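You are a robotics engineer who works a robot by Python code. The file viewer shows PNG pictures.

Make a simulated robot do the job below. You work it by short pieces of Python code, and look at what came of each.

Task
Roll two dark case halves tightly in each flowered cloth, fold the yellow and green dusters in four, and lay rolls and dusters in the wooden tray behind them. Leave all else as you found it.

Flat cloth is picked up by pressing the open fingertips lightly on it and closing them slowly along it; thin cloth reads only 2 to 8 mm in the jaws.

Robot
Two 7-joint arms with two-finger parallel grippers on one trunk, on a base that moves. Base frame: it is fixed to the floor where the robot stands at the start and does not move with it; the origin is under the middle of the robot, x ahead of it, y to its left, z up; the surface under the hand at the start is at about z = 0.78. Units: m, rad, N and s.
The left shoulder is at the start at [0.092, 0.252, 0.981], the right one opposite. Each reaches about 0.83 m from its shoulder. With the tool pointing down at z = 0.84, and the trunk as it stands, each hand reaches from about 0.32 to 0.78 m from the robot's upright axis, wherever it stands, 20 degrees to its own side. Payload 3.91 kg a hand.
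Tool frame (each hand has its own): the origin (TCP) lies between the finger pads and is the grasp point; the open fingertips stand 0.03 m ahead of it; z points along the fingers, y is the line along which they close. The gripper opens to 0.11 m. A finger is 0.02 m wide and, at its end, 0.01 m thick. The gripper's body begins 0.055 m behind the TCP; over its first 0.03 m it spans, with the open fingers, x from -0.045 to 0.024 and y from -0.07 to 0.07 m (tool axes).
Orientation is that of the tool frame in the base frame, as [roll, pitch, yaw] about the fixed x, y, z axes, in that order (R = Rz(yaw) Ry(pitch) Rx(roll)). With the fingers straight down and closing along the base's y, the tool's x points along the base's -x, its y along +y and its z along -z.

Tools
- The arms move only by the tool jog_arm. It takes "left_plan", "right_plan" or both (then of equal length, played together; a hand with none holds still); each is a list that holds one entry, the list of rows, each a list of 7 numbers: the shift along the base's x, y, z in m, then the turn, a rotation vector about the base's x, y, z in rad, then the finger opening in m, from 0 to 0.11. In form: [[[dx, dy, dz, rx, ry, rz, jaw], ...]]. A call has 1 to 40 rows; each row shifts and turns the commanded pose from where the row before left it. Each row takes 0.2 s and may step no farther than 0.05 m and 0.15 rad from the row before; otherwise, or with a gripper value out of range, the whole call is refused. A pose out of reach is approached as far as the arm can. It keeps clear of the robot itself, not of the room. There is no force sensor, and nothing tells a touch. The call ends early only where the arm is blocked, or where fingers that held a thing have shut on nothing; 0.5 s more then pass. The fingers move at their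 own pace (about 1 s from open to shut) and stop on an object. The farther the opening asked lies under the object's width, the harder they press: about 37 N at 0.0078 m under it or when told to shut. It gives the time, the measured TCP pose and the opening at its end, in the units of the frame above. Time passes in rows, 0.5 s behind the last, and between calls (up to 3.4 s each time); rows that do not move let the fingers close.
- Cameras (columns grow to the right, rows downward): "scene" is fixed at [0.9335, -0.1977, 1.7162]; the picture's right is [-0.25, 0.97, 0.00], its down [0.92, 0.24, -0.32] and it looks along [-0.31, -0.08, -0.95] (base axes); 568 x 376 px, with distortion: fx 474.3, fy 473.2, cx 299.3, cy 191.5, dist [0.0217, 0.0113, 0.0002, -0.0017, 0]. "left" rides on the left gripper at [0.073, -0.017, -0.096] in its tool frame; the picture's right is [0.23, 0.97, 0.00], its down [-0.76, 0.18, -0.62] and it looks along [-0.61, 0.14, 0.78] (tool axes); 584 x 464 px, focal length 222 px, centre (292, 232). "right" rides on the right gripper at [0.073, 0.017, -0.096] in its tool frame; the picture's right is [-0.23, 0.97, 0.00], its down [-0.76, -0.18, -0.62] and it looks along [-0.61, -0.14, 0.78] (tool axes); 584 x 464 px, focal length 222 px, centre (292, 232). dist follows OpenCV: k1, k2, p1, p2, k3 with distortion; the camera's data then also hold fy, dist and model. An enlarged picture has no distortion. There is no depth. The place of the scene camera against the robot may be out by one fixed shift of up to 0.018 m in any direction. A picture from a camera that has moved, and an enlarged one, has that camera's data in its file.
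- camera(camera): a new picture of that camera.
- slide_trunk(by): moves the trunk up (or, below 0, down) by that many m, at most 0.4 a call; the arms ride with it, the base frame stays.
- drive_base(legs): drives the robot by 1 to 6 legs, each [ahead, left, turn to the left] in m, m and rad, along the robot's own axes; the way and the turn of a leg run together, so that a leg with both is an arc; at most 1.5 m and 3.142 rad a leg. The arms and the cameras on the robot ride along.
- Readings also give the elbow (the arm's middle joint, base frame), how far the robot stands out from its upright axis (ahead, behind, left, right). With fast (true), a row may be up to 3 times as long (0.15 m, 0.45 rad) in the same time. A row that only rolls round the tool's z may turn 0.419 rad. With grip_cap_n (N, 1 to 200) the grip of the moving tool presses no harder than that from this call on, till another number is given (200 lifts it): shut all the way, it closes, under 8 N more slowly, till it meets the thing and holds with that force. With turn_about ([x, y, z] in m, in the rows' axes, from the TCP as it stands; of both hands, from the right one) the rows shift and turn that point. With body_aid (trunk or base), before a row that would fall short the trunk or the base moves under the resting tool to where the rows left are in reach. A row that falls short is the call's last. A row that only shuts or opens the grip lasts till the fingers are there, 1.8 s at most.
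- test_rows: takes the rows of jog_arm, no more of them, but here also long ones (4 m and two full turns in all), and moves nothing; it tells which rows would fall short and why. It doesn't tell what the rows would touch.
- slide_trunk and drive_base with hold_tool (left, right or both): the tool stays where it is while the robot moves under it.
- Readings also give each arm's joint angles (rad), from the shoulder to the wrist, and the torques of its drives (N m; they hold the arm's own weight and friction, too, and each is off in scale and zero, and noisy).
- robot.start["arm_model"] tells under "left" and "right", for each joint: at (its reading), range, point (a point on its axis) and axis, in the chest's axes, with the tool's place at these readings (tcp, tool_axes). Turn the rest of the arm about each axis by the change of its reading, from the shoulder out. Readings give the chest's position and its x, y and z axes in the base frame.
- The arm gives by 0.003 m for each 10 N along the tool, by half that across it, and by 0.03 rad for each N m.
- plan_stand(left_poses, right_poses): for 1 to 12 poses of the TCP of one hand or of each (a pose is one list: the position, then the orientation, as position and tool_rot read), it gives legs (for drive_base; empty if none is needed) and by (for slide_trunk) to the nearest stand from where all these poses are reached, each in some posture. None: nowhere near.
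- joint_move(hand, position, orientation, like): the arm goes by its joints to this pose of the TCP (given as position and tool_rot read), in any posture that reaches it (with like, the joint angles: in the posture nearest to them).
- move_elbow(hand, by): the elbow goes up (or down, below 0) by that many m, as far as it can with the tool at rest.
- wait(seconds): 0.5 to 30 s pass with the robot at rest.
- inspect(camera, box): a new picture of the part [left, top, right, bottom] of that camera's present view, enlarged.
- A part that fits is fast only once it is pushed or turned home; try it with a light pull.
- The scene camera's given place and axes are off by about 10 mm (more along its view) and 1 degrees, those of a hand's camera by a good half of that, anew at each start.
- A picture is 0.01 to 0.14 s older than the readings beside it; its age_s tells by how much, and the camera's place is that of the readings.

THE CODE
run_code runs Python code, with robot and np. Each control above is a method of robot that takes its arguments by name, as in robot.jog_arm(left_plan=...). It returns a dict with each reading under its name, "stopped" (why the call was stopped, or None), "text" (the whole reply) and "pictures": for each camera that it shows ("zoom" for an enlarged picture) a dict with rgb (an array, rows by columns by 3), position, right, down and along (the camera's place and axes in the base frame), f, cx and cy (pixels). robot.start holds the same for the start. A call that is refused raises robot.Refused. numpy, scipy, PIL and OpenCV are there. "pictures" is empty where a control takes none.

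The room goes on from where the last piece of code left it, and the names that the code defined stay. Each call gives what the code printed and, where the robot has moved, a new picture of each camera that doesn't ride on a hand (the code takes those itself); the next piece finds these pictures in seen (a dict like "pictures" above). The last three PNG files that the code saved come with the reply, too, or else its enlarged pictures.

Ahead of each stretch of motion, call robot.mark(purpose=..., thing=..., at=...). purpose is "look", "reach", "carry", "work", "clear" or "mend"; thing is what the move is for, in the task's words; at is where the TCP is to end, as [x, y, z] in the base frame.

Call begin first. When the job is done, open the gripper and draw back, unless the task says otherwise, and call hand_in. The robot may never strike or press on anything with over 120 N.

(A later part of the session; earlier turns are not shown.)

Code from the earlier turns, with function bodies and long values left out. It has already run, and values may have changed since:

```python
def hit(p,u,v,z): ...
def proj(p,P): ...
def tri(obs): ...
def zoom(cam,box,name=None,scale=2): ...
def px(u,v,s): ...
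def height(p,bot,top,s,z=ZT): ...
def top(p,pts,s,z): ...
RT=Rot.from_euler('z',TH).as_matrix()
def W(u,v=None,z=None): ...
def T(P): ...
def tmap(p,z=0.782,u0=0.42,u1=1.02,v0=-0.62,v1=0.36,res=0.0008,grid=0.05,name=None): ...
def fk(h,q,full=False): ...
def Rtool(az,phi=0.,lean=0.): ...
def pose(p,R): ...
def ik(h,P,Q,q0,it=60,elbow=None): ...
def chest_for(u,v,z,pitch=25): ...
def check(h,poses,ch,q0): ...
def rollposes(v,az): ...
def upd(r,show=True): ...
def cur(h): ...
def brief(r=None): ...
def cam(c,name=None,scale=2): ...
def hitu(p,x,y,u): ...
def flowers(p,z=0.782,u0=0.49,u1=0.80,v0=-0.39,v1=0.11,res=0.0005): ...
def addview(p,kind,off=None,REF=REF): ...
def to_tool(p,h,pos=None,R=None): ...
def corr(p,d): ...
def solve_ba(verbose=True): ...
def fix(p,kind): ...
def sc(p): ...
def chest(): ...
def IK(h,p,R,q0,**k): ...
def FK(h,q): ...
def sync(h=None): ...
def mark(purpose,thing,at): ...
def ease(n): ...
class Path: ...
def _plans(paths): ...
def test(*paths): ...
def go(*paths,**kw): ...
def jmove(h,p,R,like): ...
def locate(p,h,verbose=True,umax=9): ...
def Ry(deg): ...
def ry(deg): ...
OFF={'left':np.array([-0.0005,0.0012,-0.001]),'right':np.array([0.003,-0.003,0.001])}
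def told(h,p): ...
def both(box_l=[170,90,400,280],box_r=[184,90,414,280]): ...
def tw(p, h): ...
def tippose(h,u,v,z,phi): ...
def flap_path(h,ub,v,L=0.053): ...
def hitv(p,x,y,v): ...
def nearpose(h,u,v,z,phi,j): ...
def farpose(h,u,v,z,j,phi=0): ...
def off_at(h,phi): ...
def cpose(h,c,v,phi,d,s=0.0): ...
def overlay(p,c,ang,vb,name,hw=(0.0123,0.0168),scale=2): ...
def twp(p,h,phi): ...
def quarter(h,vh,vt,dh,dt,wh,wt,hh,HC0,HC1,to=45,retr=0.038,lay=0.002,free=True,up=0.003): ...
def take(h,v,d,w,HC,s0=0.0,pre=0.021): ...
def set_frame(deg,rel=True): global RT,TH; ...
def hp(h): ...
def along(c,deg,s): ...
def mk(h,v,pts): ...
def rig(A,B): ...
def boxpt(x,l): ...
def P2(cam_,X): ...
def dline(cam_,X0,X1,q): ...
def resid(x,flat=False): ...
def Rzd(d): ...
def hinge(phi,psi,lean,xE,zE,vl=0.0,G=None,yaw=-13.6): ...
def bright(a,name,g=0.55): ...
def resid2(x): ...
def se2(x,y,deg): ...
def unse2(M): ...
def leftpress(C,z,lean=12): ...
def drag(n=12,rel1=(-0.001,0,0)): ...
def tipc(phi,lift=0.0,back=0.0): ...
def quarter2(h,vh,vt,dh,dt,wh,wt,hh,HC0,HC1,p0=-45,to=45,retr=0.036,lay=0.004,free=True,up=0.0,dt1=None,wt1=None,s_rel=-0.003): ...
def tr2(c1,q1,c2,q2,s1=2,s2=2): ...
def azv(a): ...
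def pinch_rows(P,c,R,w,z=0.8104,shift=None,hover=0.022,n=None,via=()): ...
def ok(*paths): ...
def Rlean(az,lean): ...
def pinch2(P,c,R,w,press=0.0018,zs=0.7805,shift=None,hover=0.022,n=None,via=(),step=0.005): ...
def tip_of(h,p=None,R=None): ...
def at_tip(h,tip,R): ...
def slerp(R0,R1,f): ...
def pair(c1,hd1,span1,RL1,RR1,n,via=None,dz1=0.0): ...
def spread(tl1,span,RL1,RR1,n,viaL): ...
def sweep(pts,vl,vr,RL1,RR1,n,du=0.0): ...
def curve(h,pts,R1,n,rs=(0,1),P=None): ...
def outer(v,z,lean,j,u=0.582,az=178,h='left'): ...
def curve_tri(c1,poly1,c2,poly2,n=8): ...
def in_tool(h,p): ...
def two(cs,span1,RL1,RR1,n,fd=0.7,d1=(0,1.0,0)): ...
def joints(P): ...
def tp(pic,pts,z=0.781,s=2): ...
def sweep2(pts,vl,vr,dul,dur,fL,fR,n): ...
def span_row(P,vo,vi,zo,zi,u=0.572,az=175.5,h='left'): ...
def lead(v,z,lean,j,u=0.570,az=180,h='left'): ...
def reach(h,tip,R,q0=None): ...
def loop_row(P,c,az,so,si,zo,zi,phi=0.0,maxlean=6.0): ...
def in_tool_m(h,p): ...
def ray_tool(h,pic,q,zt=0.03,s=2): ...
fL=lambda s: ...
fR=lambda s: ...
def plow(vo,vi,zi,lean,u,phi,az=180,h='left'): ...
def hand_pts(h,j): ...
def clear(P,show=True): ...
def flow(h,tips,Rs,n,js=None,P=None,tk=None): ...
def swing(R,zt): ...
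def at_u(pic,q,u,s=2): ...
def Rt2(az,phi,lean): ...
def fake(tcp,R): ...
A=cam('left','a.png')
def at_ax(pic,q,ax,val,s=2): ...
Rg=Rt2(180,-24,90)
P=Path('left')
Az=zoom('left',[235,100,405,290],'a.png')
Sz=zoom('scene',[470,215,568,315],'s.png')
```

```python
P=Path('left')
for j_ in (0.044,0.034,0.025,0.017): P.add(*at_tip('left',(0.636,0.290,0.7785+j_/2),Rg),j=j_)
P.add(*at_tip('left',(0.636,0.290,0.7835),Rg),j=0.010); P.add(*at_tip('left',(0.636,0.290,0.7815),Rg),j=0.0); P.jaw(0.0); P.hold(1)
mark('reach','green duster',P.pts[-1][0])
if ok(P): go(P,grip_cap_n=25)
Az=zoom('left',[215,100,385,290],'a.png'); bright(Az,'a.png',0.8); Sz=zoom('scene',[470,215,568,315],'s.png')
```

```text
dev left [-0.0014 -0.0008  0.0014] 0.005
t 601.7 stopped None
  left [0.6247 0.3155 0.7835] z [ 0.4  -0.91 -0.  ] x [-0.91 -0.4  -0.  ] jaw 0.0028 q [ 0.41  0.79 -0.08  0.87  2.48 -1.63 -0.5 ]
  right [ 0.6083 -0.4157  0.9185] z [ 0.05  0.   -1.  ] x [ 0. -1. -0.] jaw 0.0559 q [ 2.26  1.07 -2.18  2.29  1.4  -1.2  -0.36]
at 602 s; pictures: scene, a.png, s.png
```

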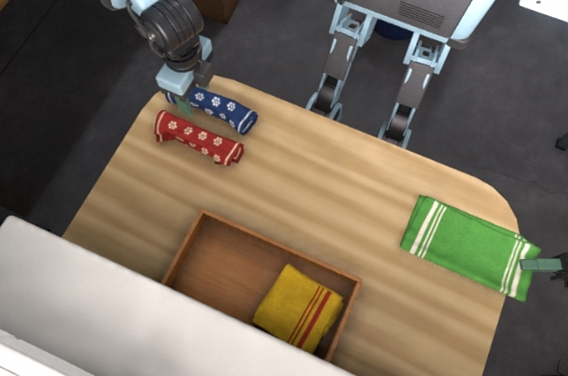

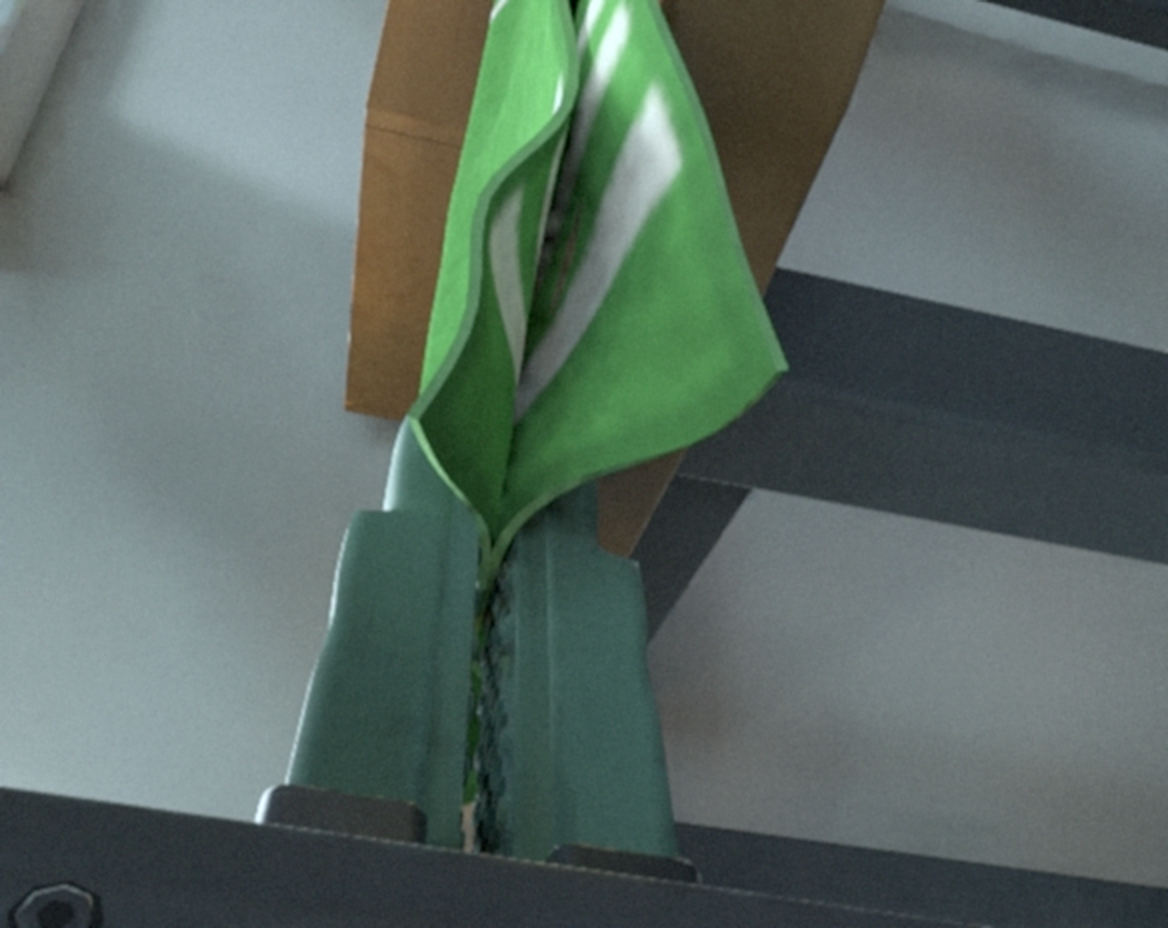

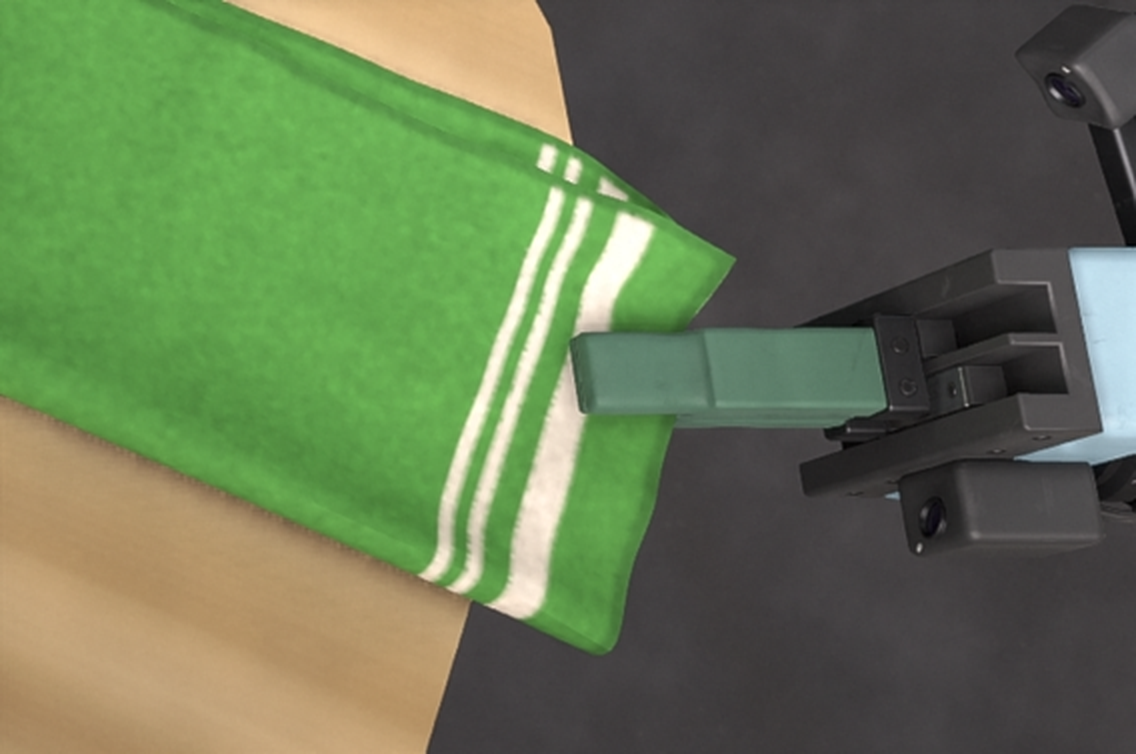

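```python
keys=[((0.640,0.278,0.845),82),((0.655,0.215,0.935),63),((0.685,0.135,1.015),45),((0.765,0.0,1.075),32),((0.845,-0.115,1.080),27),((0.868,-0.145,1.068),26)]
P=flow('left',[k[0] for k in keys],[Rt2(180,-24,k[1]) for k in keys],32)
clear(P); g_=ok(P); print(g_)
for a,b in list(zip(P.pts,joints(P)))[::4]: print(np.round(tip_of('left',a[0],a[1]),3),np.round(a[0]-(RT.T@a[1])[:,2]*0.19,3),b[0])
mark('carry','green duster',P.pts[-1][0])
if g_:
    go(P)
    Sz=zoom('scene',[160,200,380,370],'s.png'); A=cam('left','a.png'); B=cam('right','b.png')
```

```text
{'table/f': (0.0089, 0)} wrist-shoulder 0.309 0.576
True
[0.637 0.288 0.795] [0.55  0.488 0.802] [ 0.39  0.63  0.3   0.97  2.13 -1.72 -0.33]
[0.641 0.273 0.857] [0.554 0.47  0.893] [ 0.24  0.68  0.39  1.39  2.1  -1.55 -0.11]
[0.652 0.227 0.922] [0.565 0.41  1.004] [ 0.15  0.79  0.41  1.81  1.95 -1.34  0.17]
[0.671 0.166 0.988] [0.584 0.321 1.115] [ 0.26  1.08  0.24  2.12  1.77 -1.13  0.56]
[0.706 0.096 1.04 ] [0.618 0.223 1.196] [ 1.14  1.22 -0.58  2.19  1.58 -1.1   0.97]
[0.753 0.019 1.07 ] [0.665 0.128 1.239] [ 1.74  0.97 -1.12  2.06  1.46 -1.18  1.2 ]
[ 0.801 -0.053  1.085] [0.713 0.044 1.261] [ 1.89  0.69 -1.24  1.84  1.4  -1.24  1.27]
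[ 0.843 -0.112  1.081] [ 0.755 -0.021  1.26 ] [ 1.92  0.46 -1.29  1.59  1.35 -1.25  1.23]
  dev left [-0.0017 -0.0004  0.0016] 0.002
t 609.3 stopped None
  left [ 0.8564 -0.1345  1.0948] z [ 0.41 -0.4  -0.82] x [-0.91 -0.18 -0.36] jaw 0.0027 q [ 1.66  0.21 -0.89  1.43  1.02 -1.51  1.07]
  right [ 0.6083 -0.4156  0.9186] z [ 0.05  0.   -1.  ] x [ 0. -1.  0.] jaw 0.0559 q [ 2.25  1.07 -2.18  2.29  1.4  -1.2  -0.36]
at 610 s; pictures: scene, s.png, a.png, b.png
```

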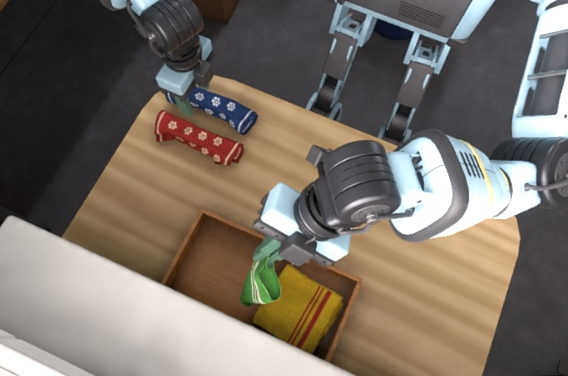

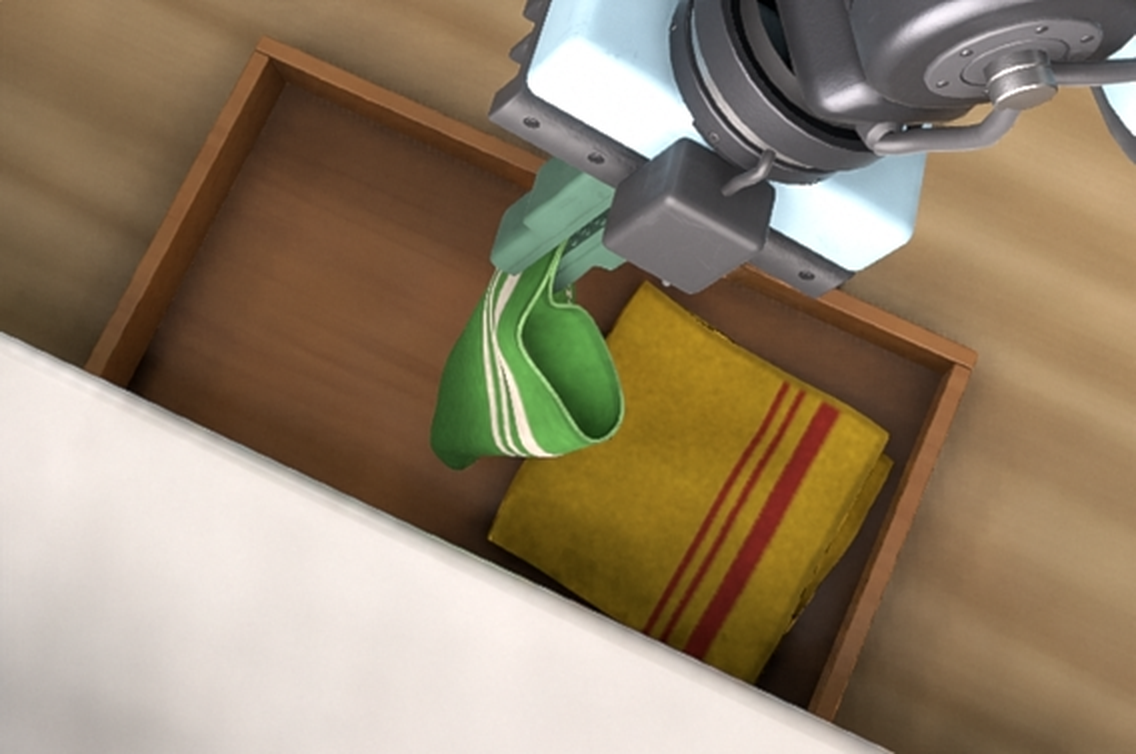

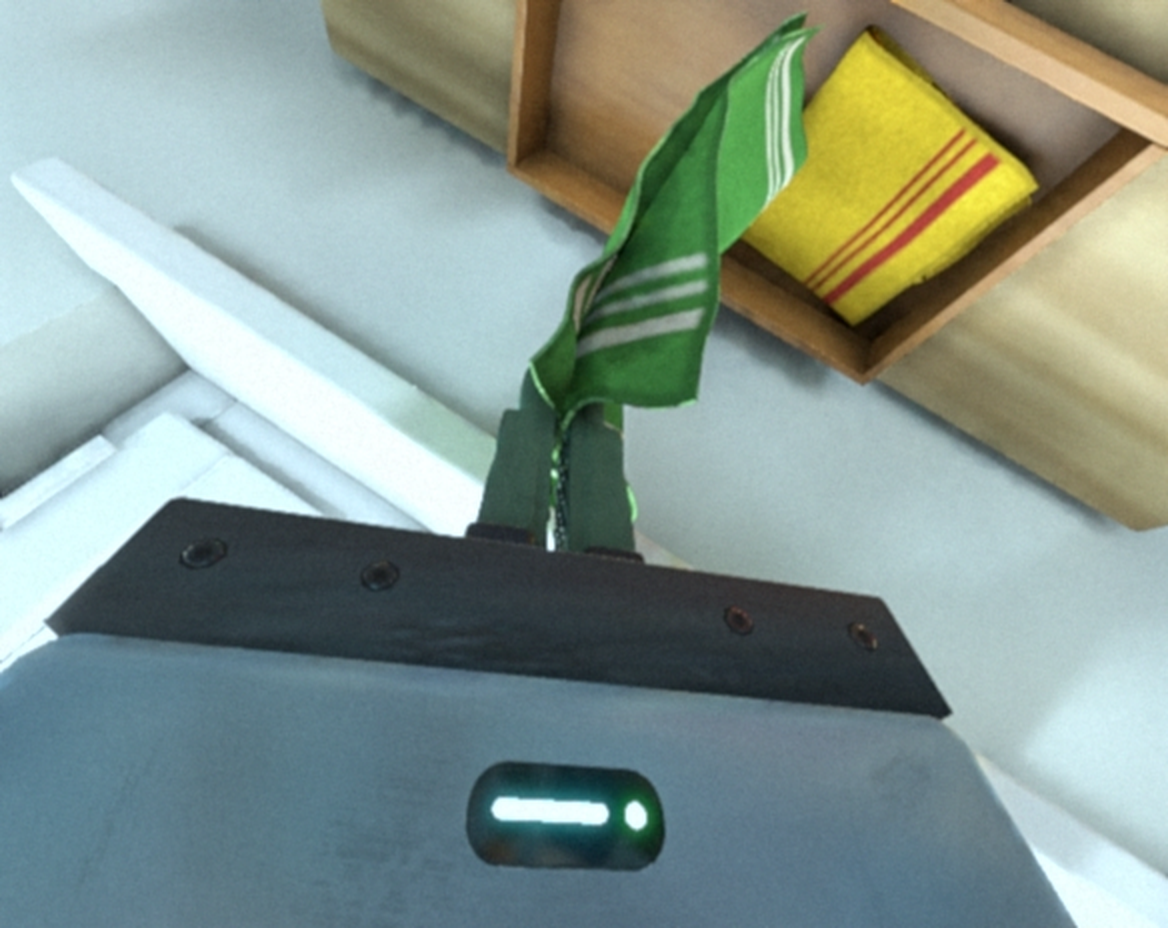

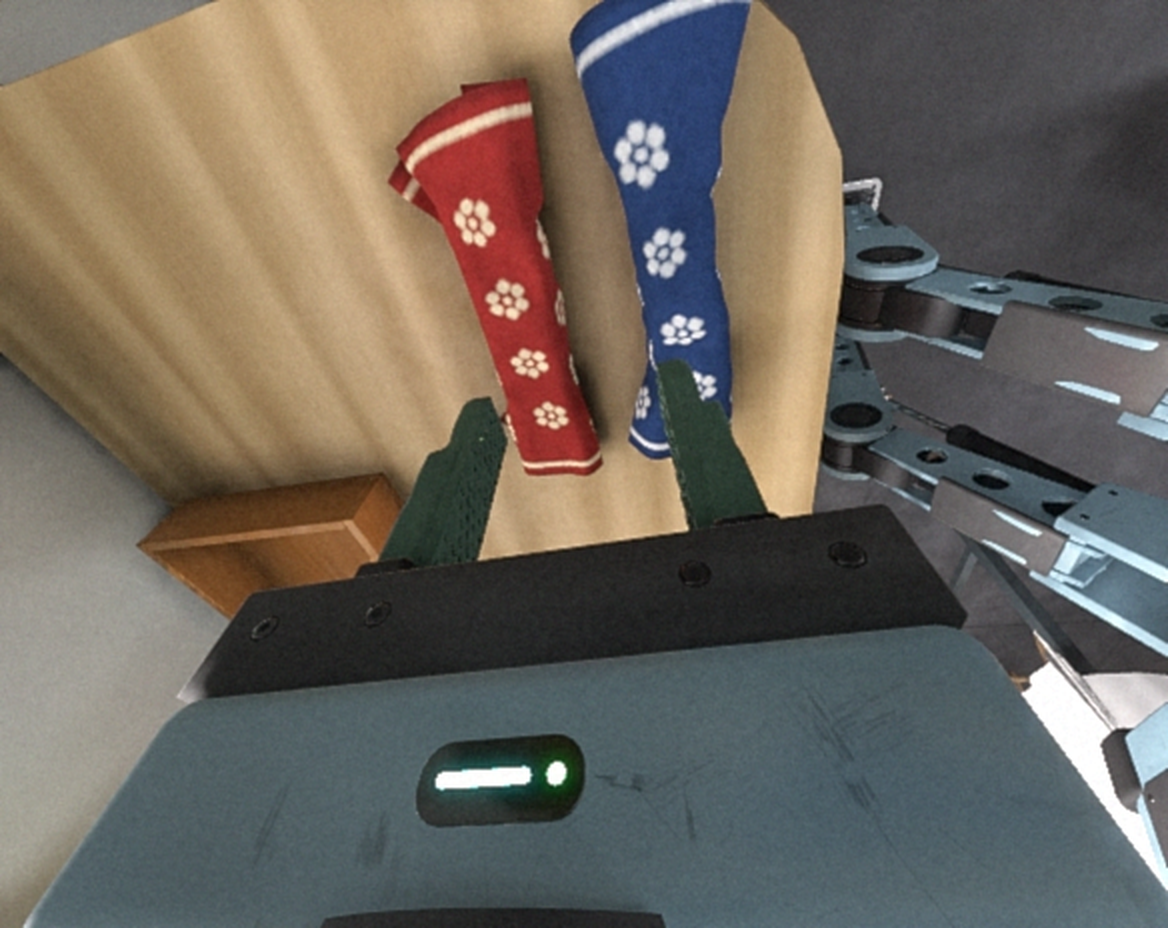

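```python
Az=zoom('left',[330,0,450,140],'a.png'); Sz=zoom('scene',[220,225,320,325],'s.png'); A=cam('left')
for z in (0.84,0.85,0.86): print(z,tp(A,[(805,14),(818,30),(806,160),(790,190)],z))
print('rim corners (left cam)',tp(A,[(865,381),(507,168),(1160,150)],0.833),'yellow',tp(A,[(868,28),(852,325),(1038,188)],0.795))
```

```text
0.84 [[ 0.8198 -0.1707  0.84  ]
 [ 0.8224 -0.1614  0.84  ]
 [ 0.87   -0.1331  0.84  ]
 [ 0.887  -0.1318  0.84  ]]
0.85 [[ 0.8176 -0.1691  0.85  ]
 [ 0.8201 -0.1602  0.85  ]
 [ 0.8662 -0.1328  0.85  ]
 [ 0.8827 -0.1315  0.85  ]]
0.86 [[ 0.8154 -0.1676  0.86  ]
 [ 0.8179 -0.159   0.86  ]
 [ 0.8625 -0.1325  0.86  ]
 [ 0.8783 -0.1312  0.86  ]]
rim corners (left cam) [[ 0.9757 -0.0054  0.833 ]
 [ 0.9775 -0.3417  0.833 ]
 [ 0.8073 -0.0037  0.833 ]] yellow [[ 0.8233 -0.1433  0.795 ]
 [ 0.9661 -0.0342  0.795 ]
 [ 0.8462 -0.0161  0.795 ]]
at 610 s; pictures: a.png, s.png
```

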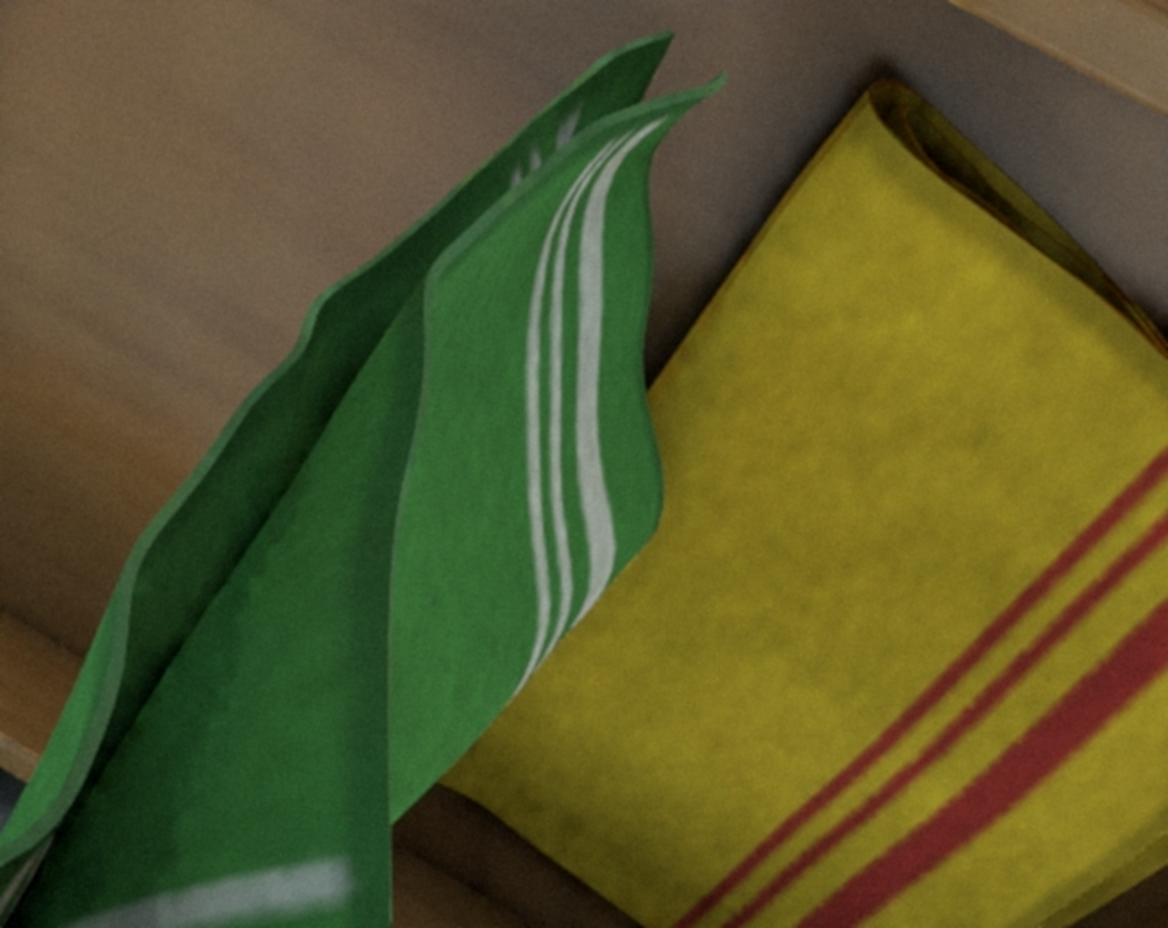

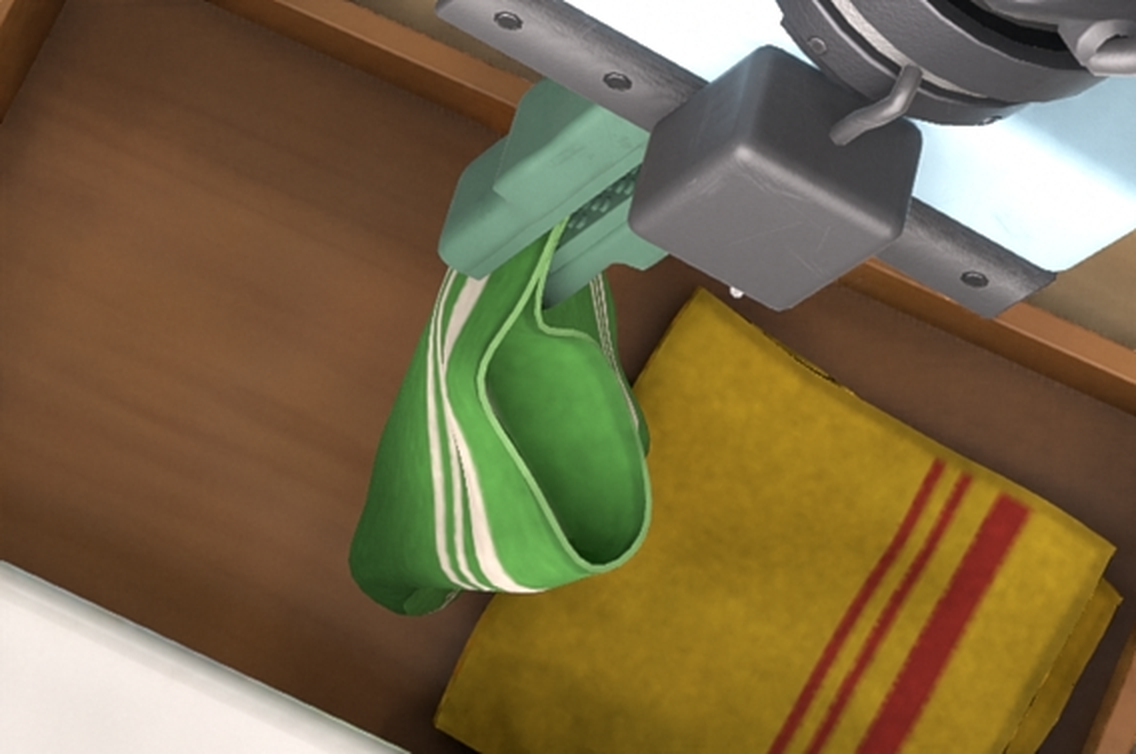

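```python
keys=[((0.876,-0.153,1.030),26),((0.878,-0.172,0.998),26),((0.878,-0.215,0.963),26),((0.878,-0.26,0.928),26),((0.878,-0.302,0.897),26)]
P=flow('left',[k[0] for k in keys],[Rt2(180,-24,k[1]) for k in keys],17)
clear(P); mark('work','green duster',P.pts[-1][0])
if ok(P):
    go(P)
    Sz=zoom('scene',[150,190,370,370],'s.png'); A=cam('left','a.png'); bright(Sz,'s.png',0.75)
```

```text
{} wrist-shoulder 0.488 0.575
  dev left [-0.0021 -0.001   0.0016] 0.003
t 614.3 stopped None
  left [ 0.866  -0.2922  0.9238] z [ 0.41 -0.4  -0.82] x [-0.91 -0.18 -0.37] jaw 0.0027 q [ 1.53 -0.2  -1.1   0.87  0.79 -1.09  1.05]
  right [ 0.6083 -0.4159  0.9184] z [ 0.05  0.   -1.  ] x [ 0. -1. -0.] jaw 0.0559 q [ 2.25  1.07 -2.18  2.29  1.4  -1.2  -0.36]
at 615 s; pictures: scene, a.png, s.png
```

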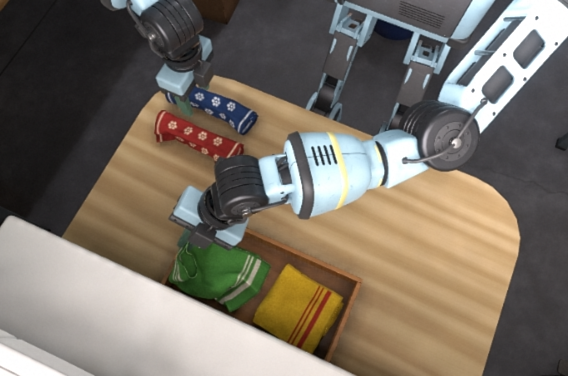

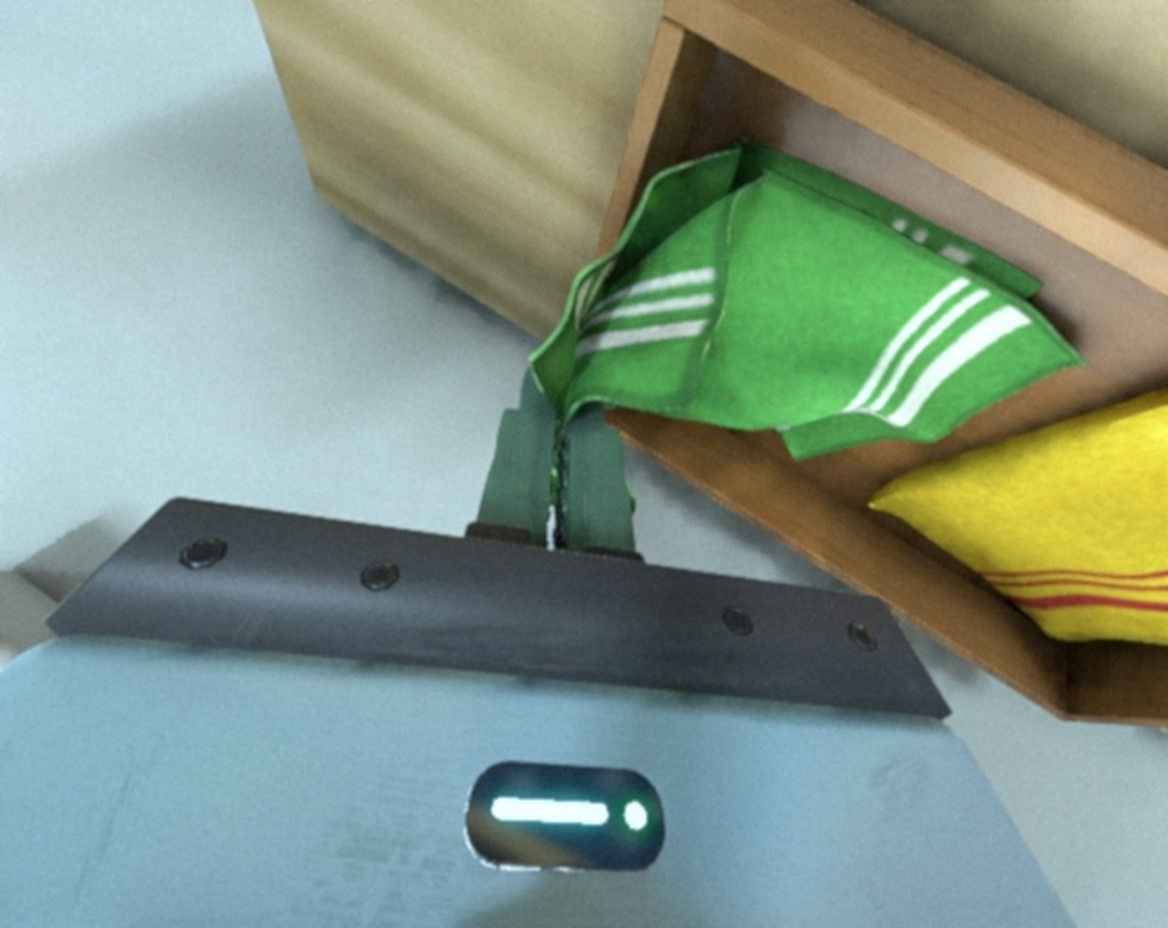

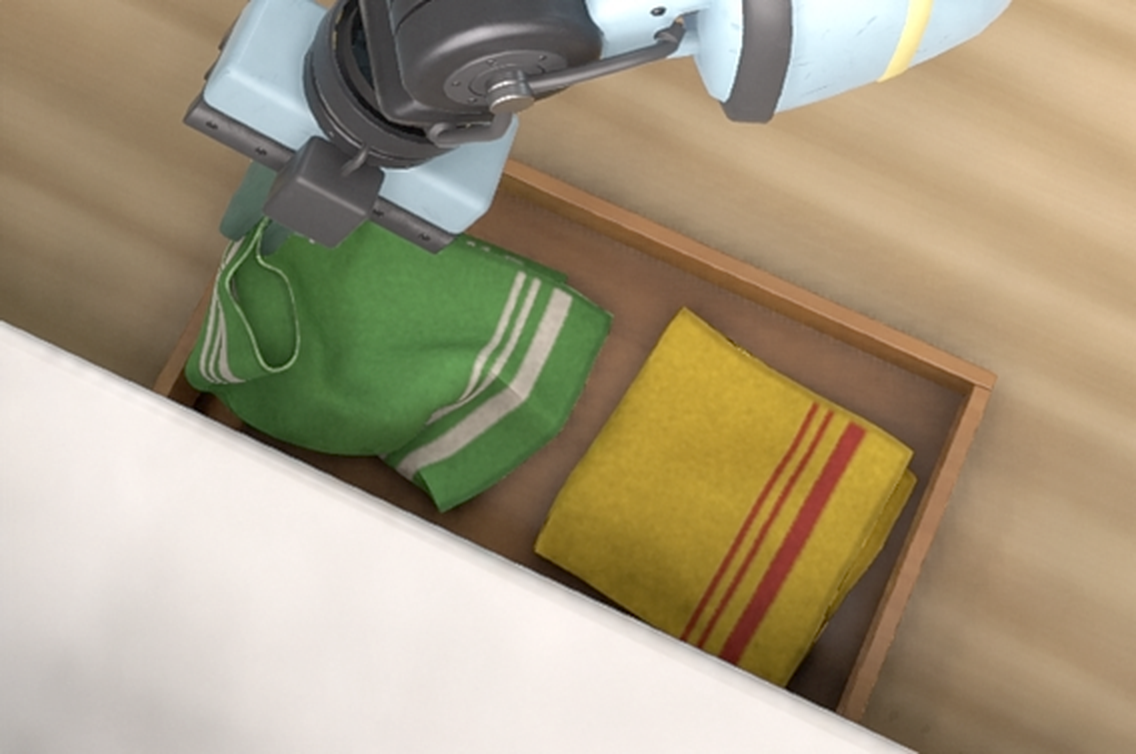

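```python
Az=zoom('left',[290,50,570,260],'a.png'); bright(Az,'a.png',0.8); Sz=zoom('scene',[165,235,285,320],'s.png'); bright(Sz,'s.png',0.65)
```

```text
at 615 s; pictures: a.png, s.png
```

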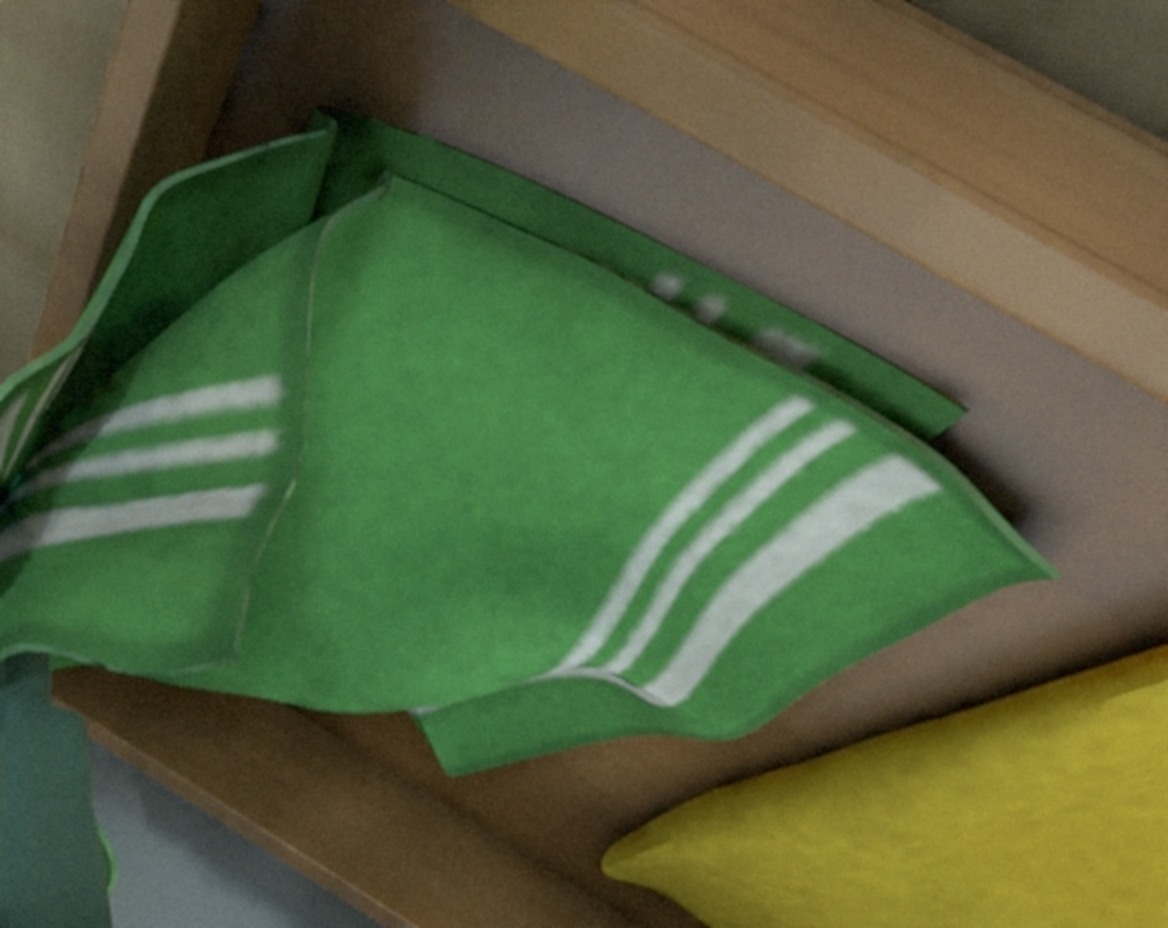

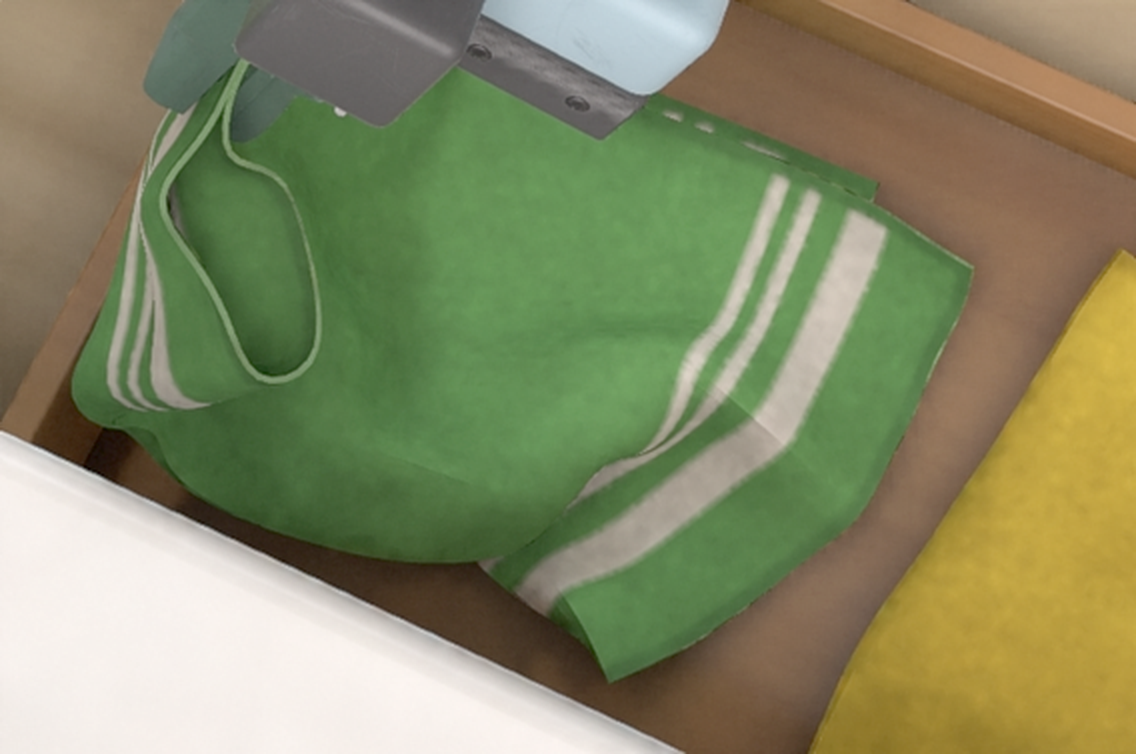

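```python
keys=[((0.876,-0.296,0.925),-27),((0.873,-0.268,0.958),-31)]
P=flow('left',[k[0] for k in keys],[Rt2(180,k[1],26) for k in keys],7)
clear(P); mark('mend','green duster',P.pts[-1][0])
if ok(P):
    go(P)
    A=cam('left','a.png'); Sz=zoom('scene',[165,225,305,325],'s.png'); bright(Sz,'s.png',0.65)
```

```text
{} wrist-shoulder 0.528 0.57
  dev left [-0.0023 -0.0003  0.0012] 0.009
t 616.3 stopped None
  left [ 0.8576 -0.2582  0.9829] z [ 0.51 -0.38 -0.77] x [-0.86 -0.22 -0.46] jaw 0.0027 q [ 1.54 -0.05 -1.08  1.22  0.69 -1.23  1.21]
  right [ 0.6083 -0.4155  0.9185] z [ 0.05  0.   -1.  ] x [ 0. -1. -0.] jaw 0.0559 q [ 2.25  1.07 -2.18  2.29  1.4  -1.2  -0.36]
at 617 s; pictures: scene, a.png, s.png
```

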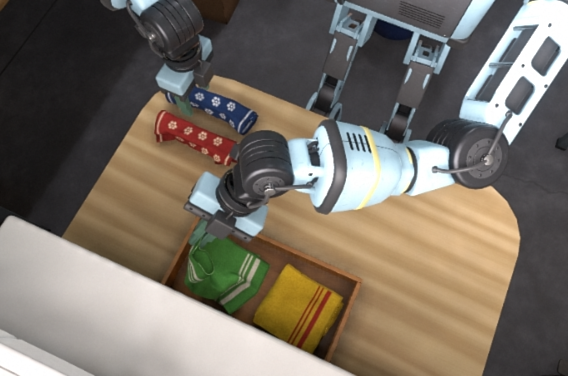

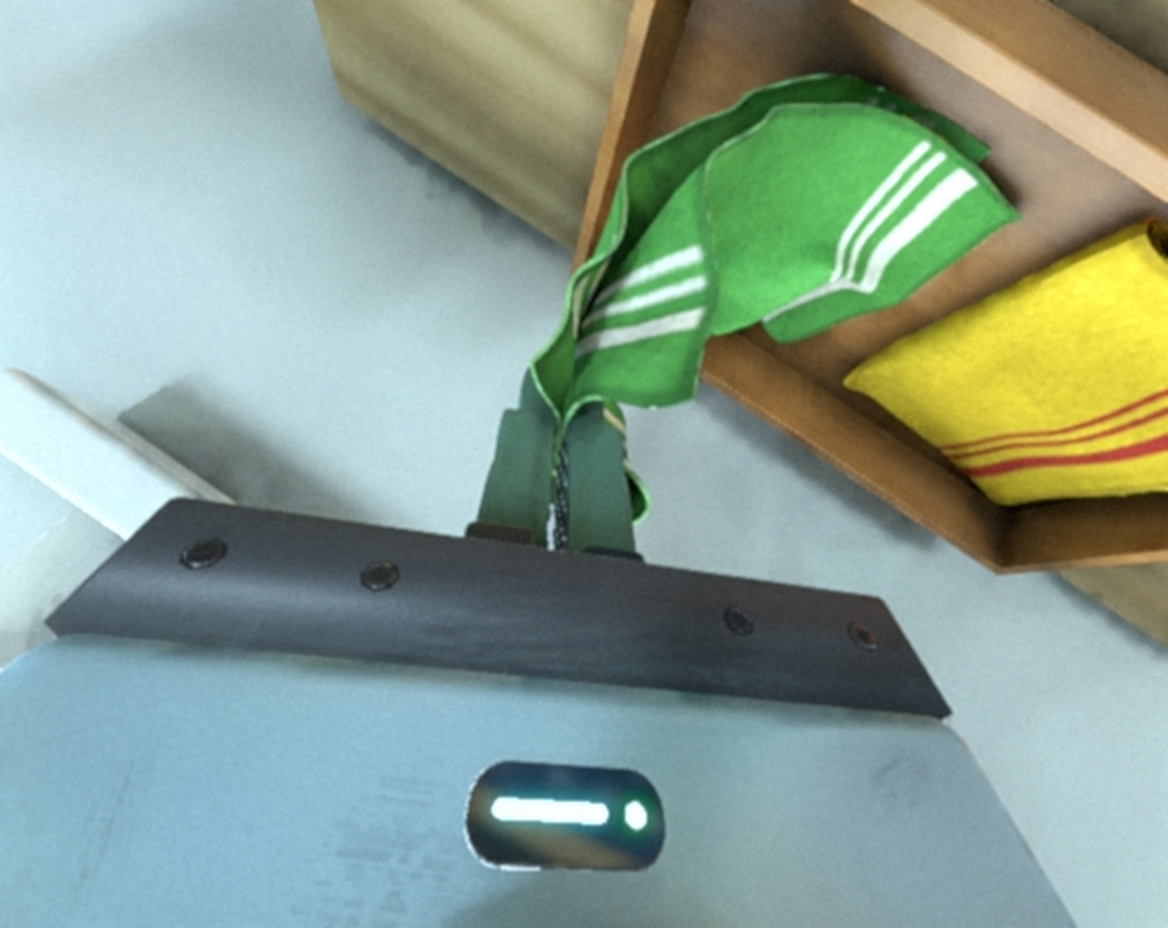

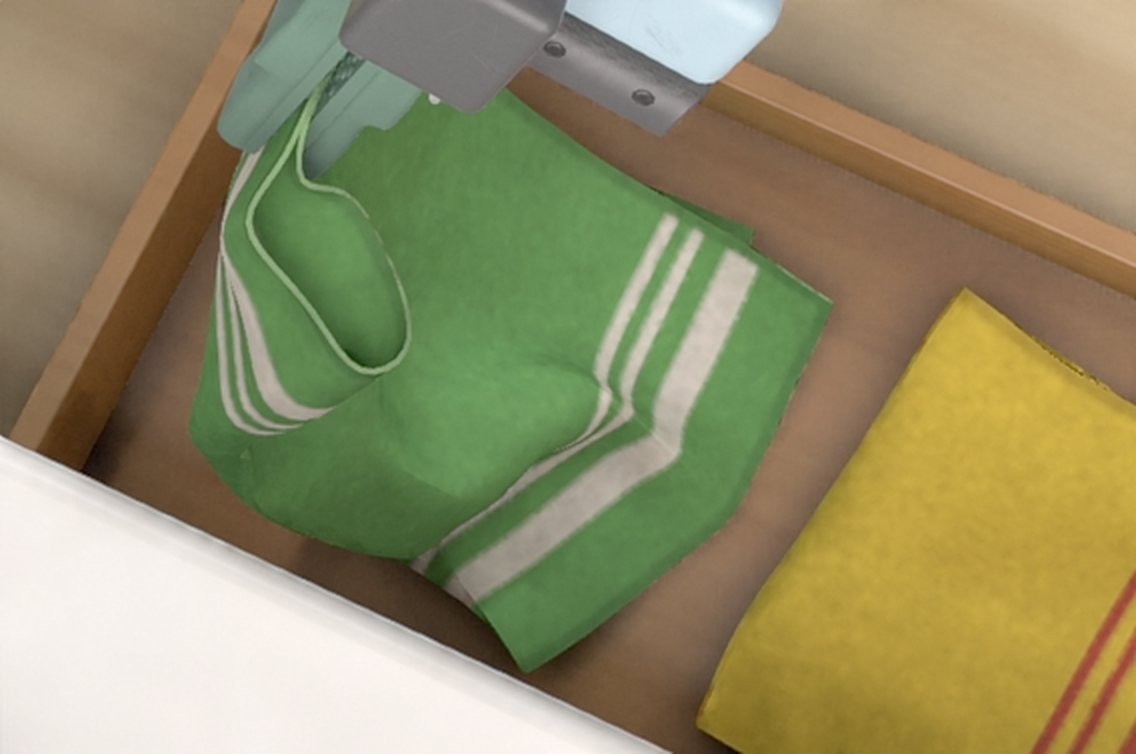

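```python
Az=zoom('left',[300,20,520,200],'a.png'); bright(Az,'a.png',0.8)
print('far hem corner',tr2(A,(778,341),Sz,(530,670)),'near hem',tr2(A,(1018,216),Sz,(832,302)),'bottom near',tr2(A,(990,150),Sz,(752,232)))
print('stripe kink',tr2(A,(872,290),Sz,(682,455)),'thin kink',tr2(A,(836,278),Sz,(610,397)),'stripe near end',tr2(A,(975,183),Sz,(757,265)),'stripe far',tr2(A,(768,322),Sz,(470,605)))
for r in curve_tri(A,[(760,320),(740,329),(718,334)],Sz,[(410,560),(340,548),(260,505),(200,450)]): print('far silhouette',r)
```

```text
far hem corner (array([ 0.9496, -0.1951,  0.7973]), [0.0119, 0.0119]) near hem (array([ 0.837 , -0.1632,  0.7917]), [0.0105, 0.0105]) bottom near (array([ 0.8274, -0.1905,  0.7881]), [0.0096, 0.0096])
stripe kink (array([ 0.8877, -0.1818,  0.8018]), [0.0111, 0.0111]) thin kink (array([ 0.8826, -0.2022,  0.8178]), [0.0107, 0.0107]) stripe near end (array([ 0.8357, -0.1854,  0.7928]), [0.0103, 0.0103]) stripe far (array([ 0.9401, -0.2118,  0.8015]), [0.0081, 0.0081])
far silhouette (array([ 0.9352, -0.2251,  0.8139]), [0.0001, 0.0001])
far silhouette (array([ 0.9379, -0.232 ,  0.8255]), [0.0, 0.0])
far silhouette (array([ 0.9385, -0.2408,  0.8372]), [0.0001, 0.0001])
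at 617 s; pictures: a.png
```

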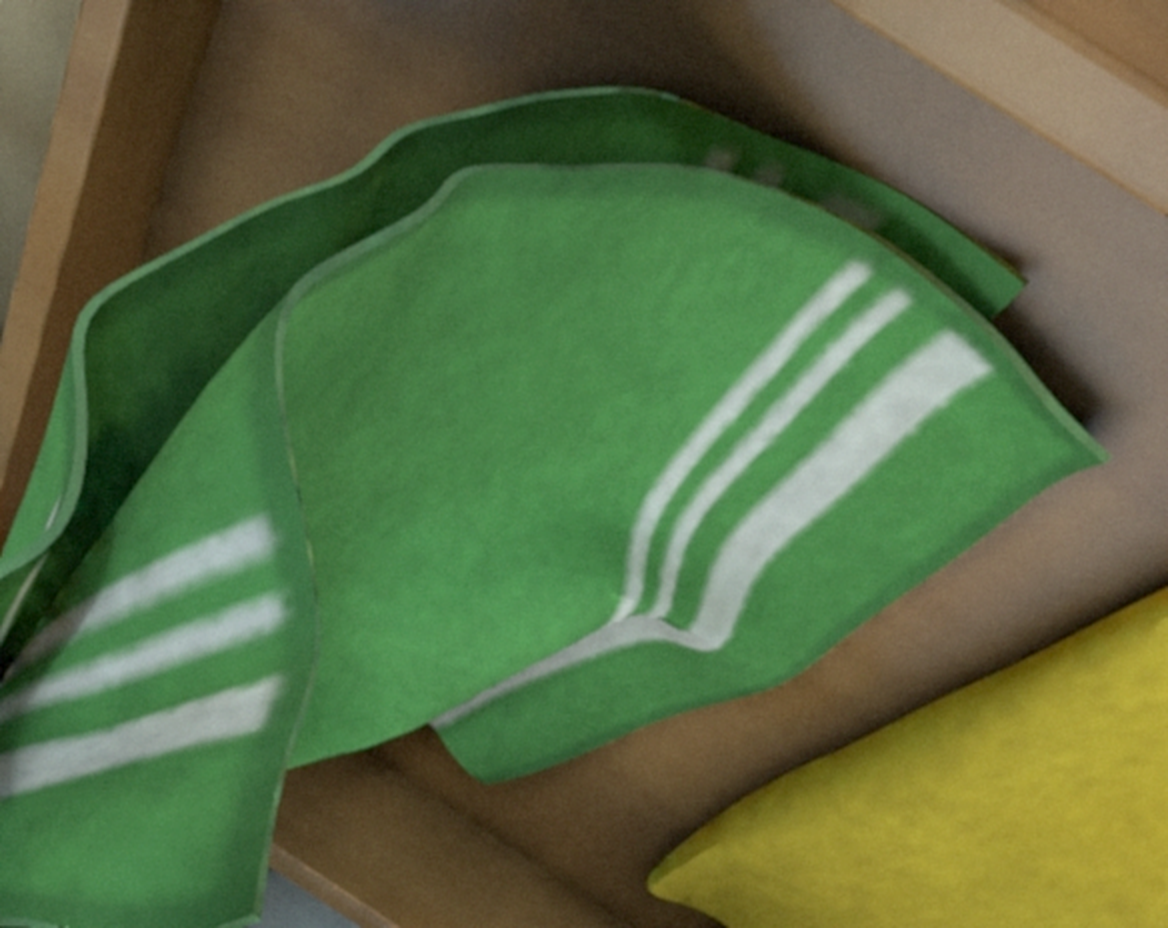

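```python
keys=[((0.876,-0.295,0.932),-29,25),((0.879,-0.315,0.900),-27,24),((0.880,-0.316,0.868),-26,22)]
P=flow('left',[k[0] for k in keys],[Rt2(180,k[1],k[2]) for k in keys],10)
clear(P); mark('work','green duster',P.pts[-1][0])
if ok(P):
    go(P)
    A=cam('left','a.png'); Sz=zoom('scene',[155,225,295,325],'s.png'); bright(Sz,'s.png',0.65)
```

```text
{'rwall/f': (0.028, 9)} wrist-shoulder 0.534 0.592
  dev left [-0.0018 -0.0004  0.0012] 0.004
t 619.5 stopped None
  left [ 0.8673 -0.3075  0.8948] z [ 0.44 -0.34 -0.83] x [-0.9  -0.16 -0.41] jaw 0.0027 q [ 1.52 -0.31 -1.11  0.7   0.7  -1.03  1.03]
  right [ 0.6083 -0.4156  0.9186] z [ 0.05  0.   -1.  ] x [ 0. -1. -0.] jaw 0.0559 q [ 2.25  1.07 -2.18  2.29  1.4  -1.2  -0.36]
at 620 s; pictures: scene, a.png, s.png
```

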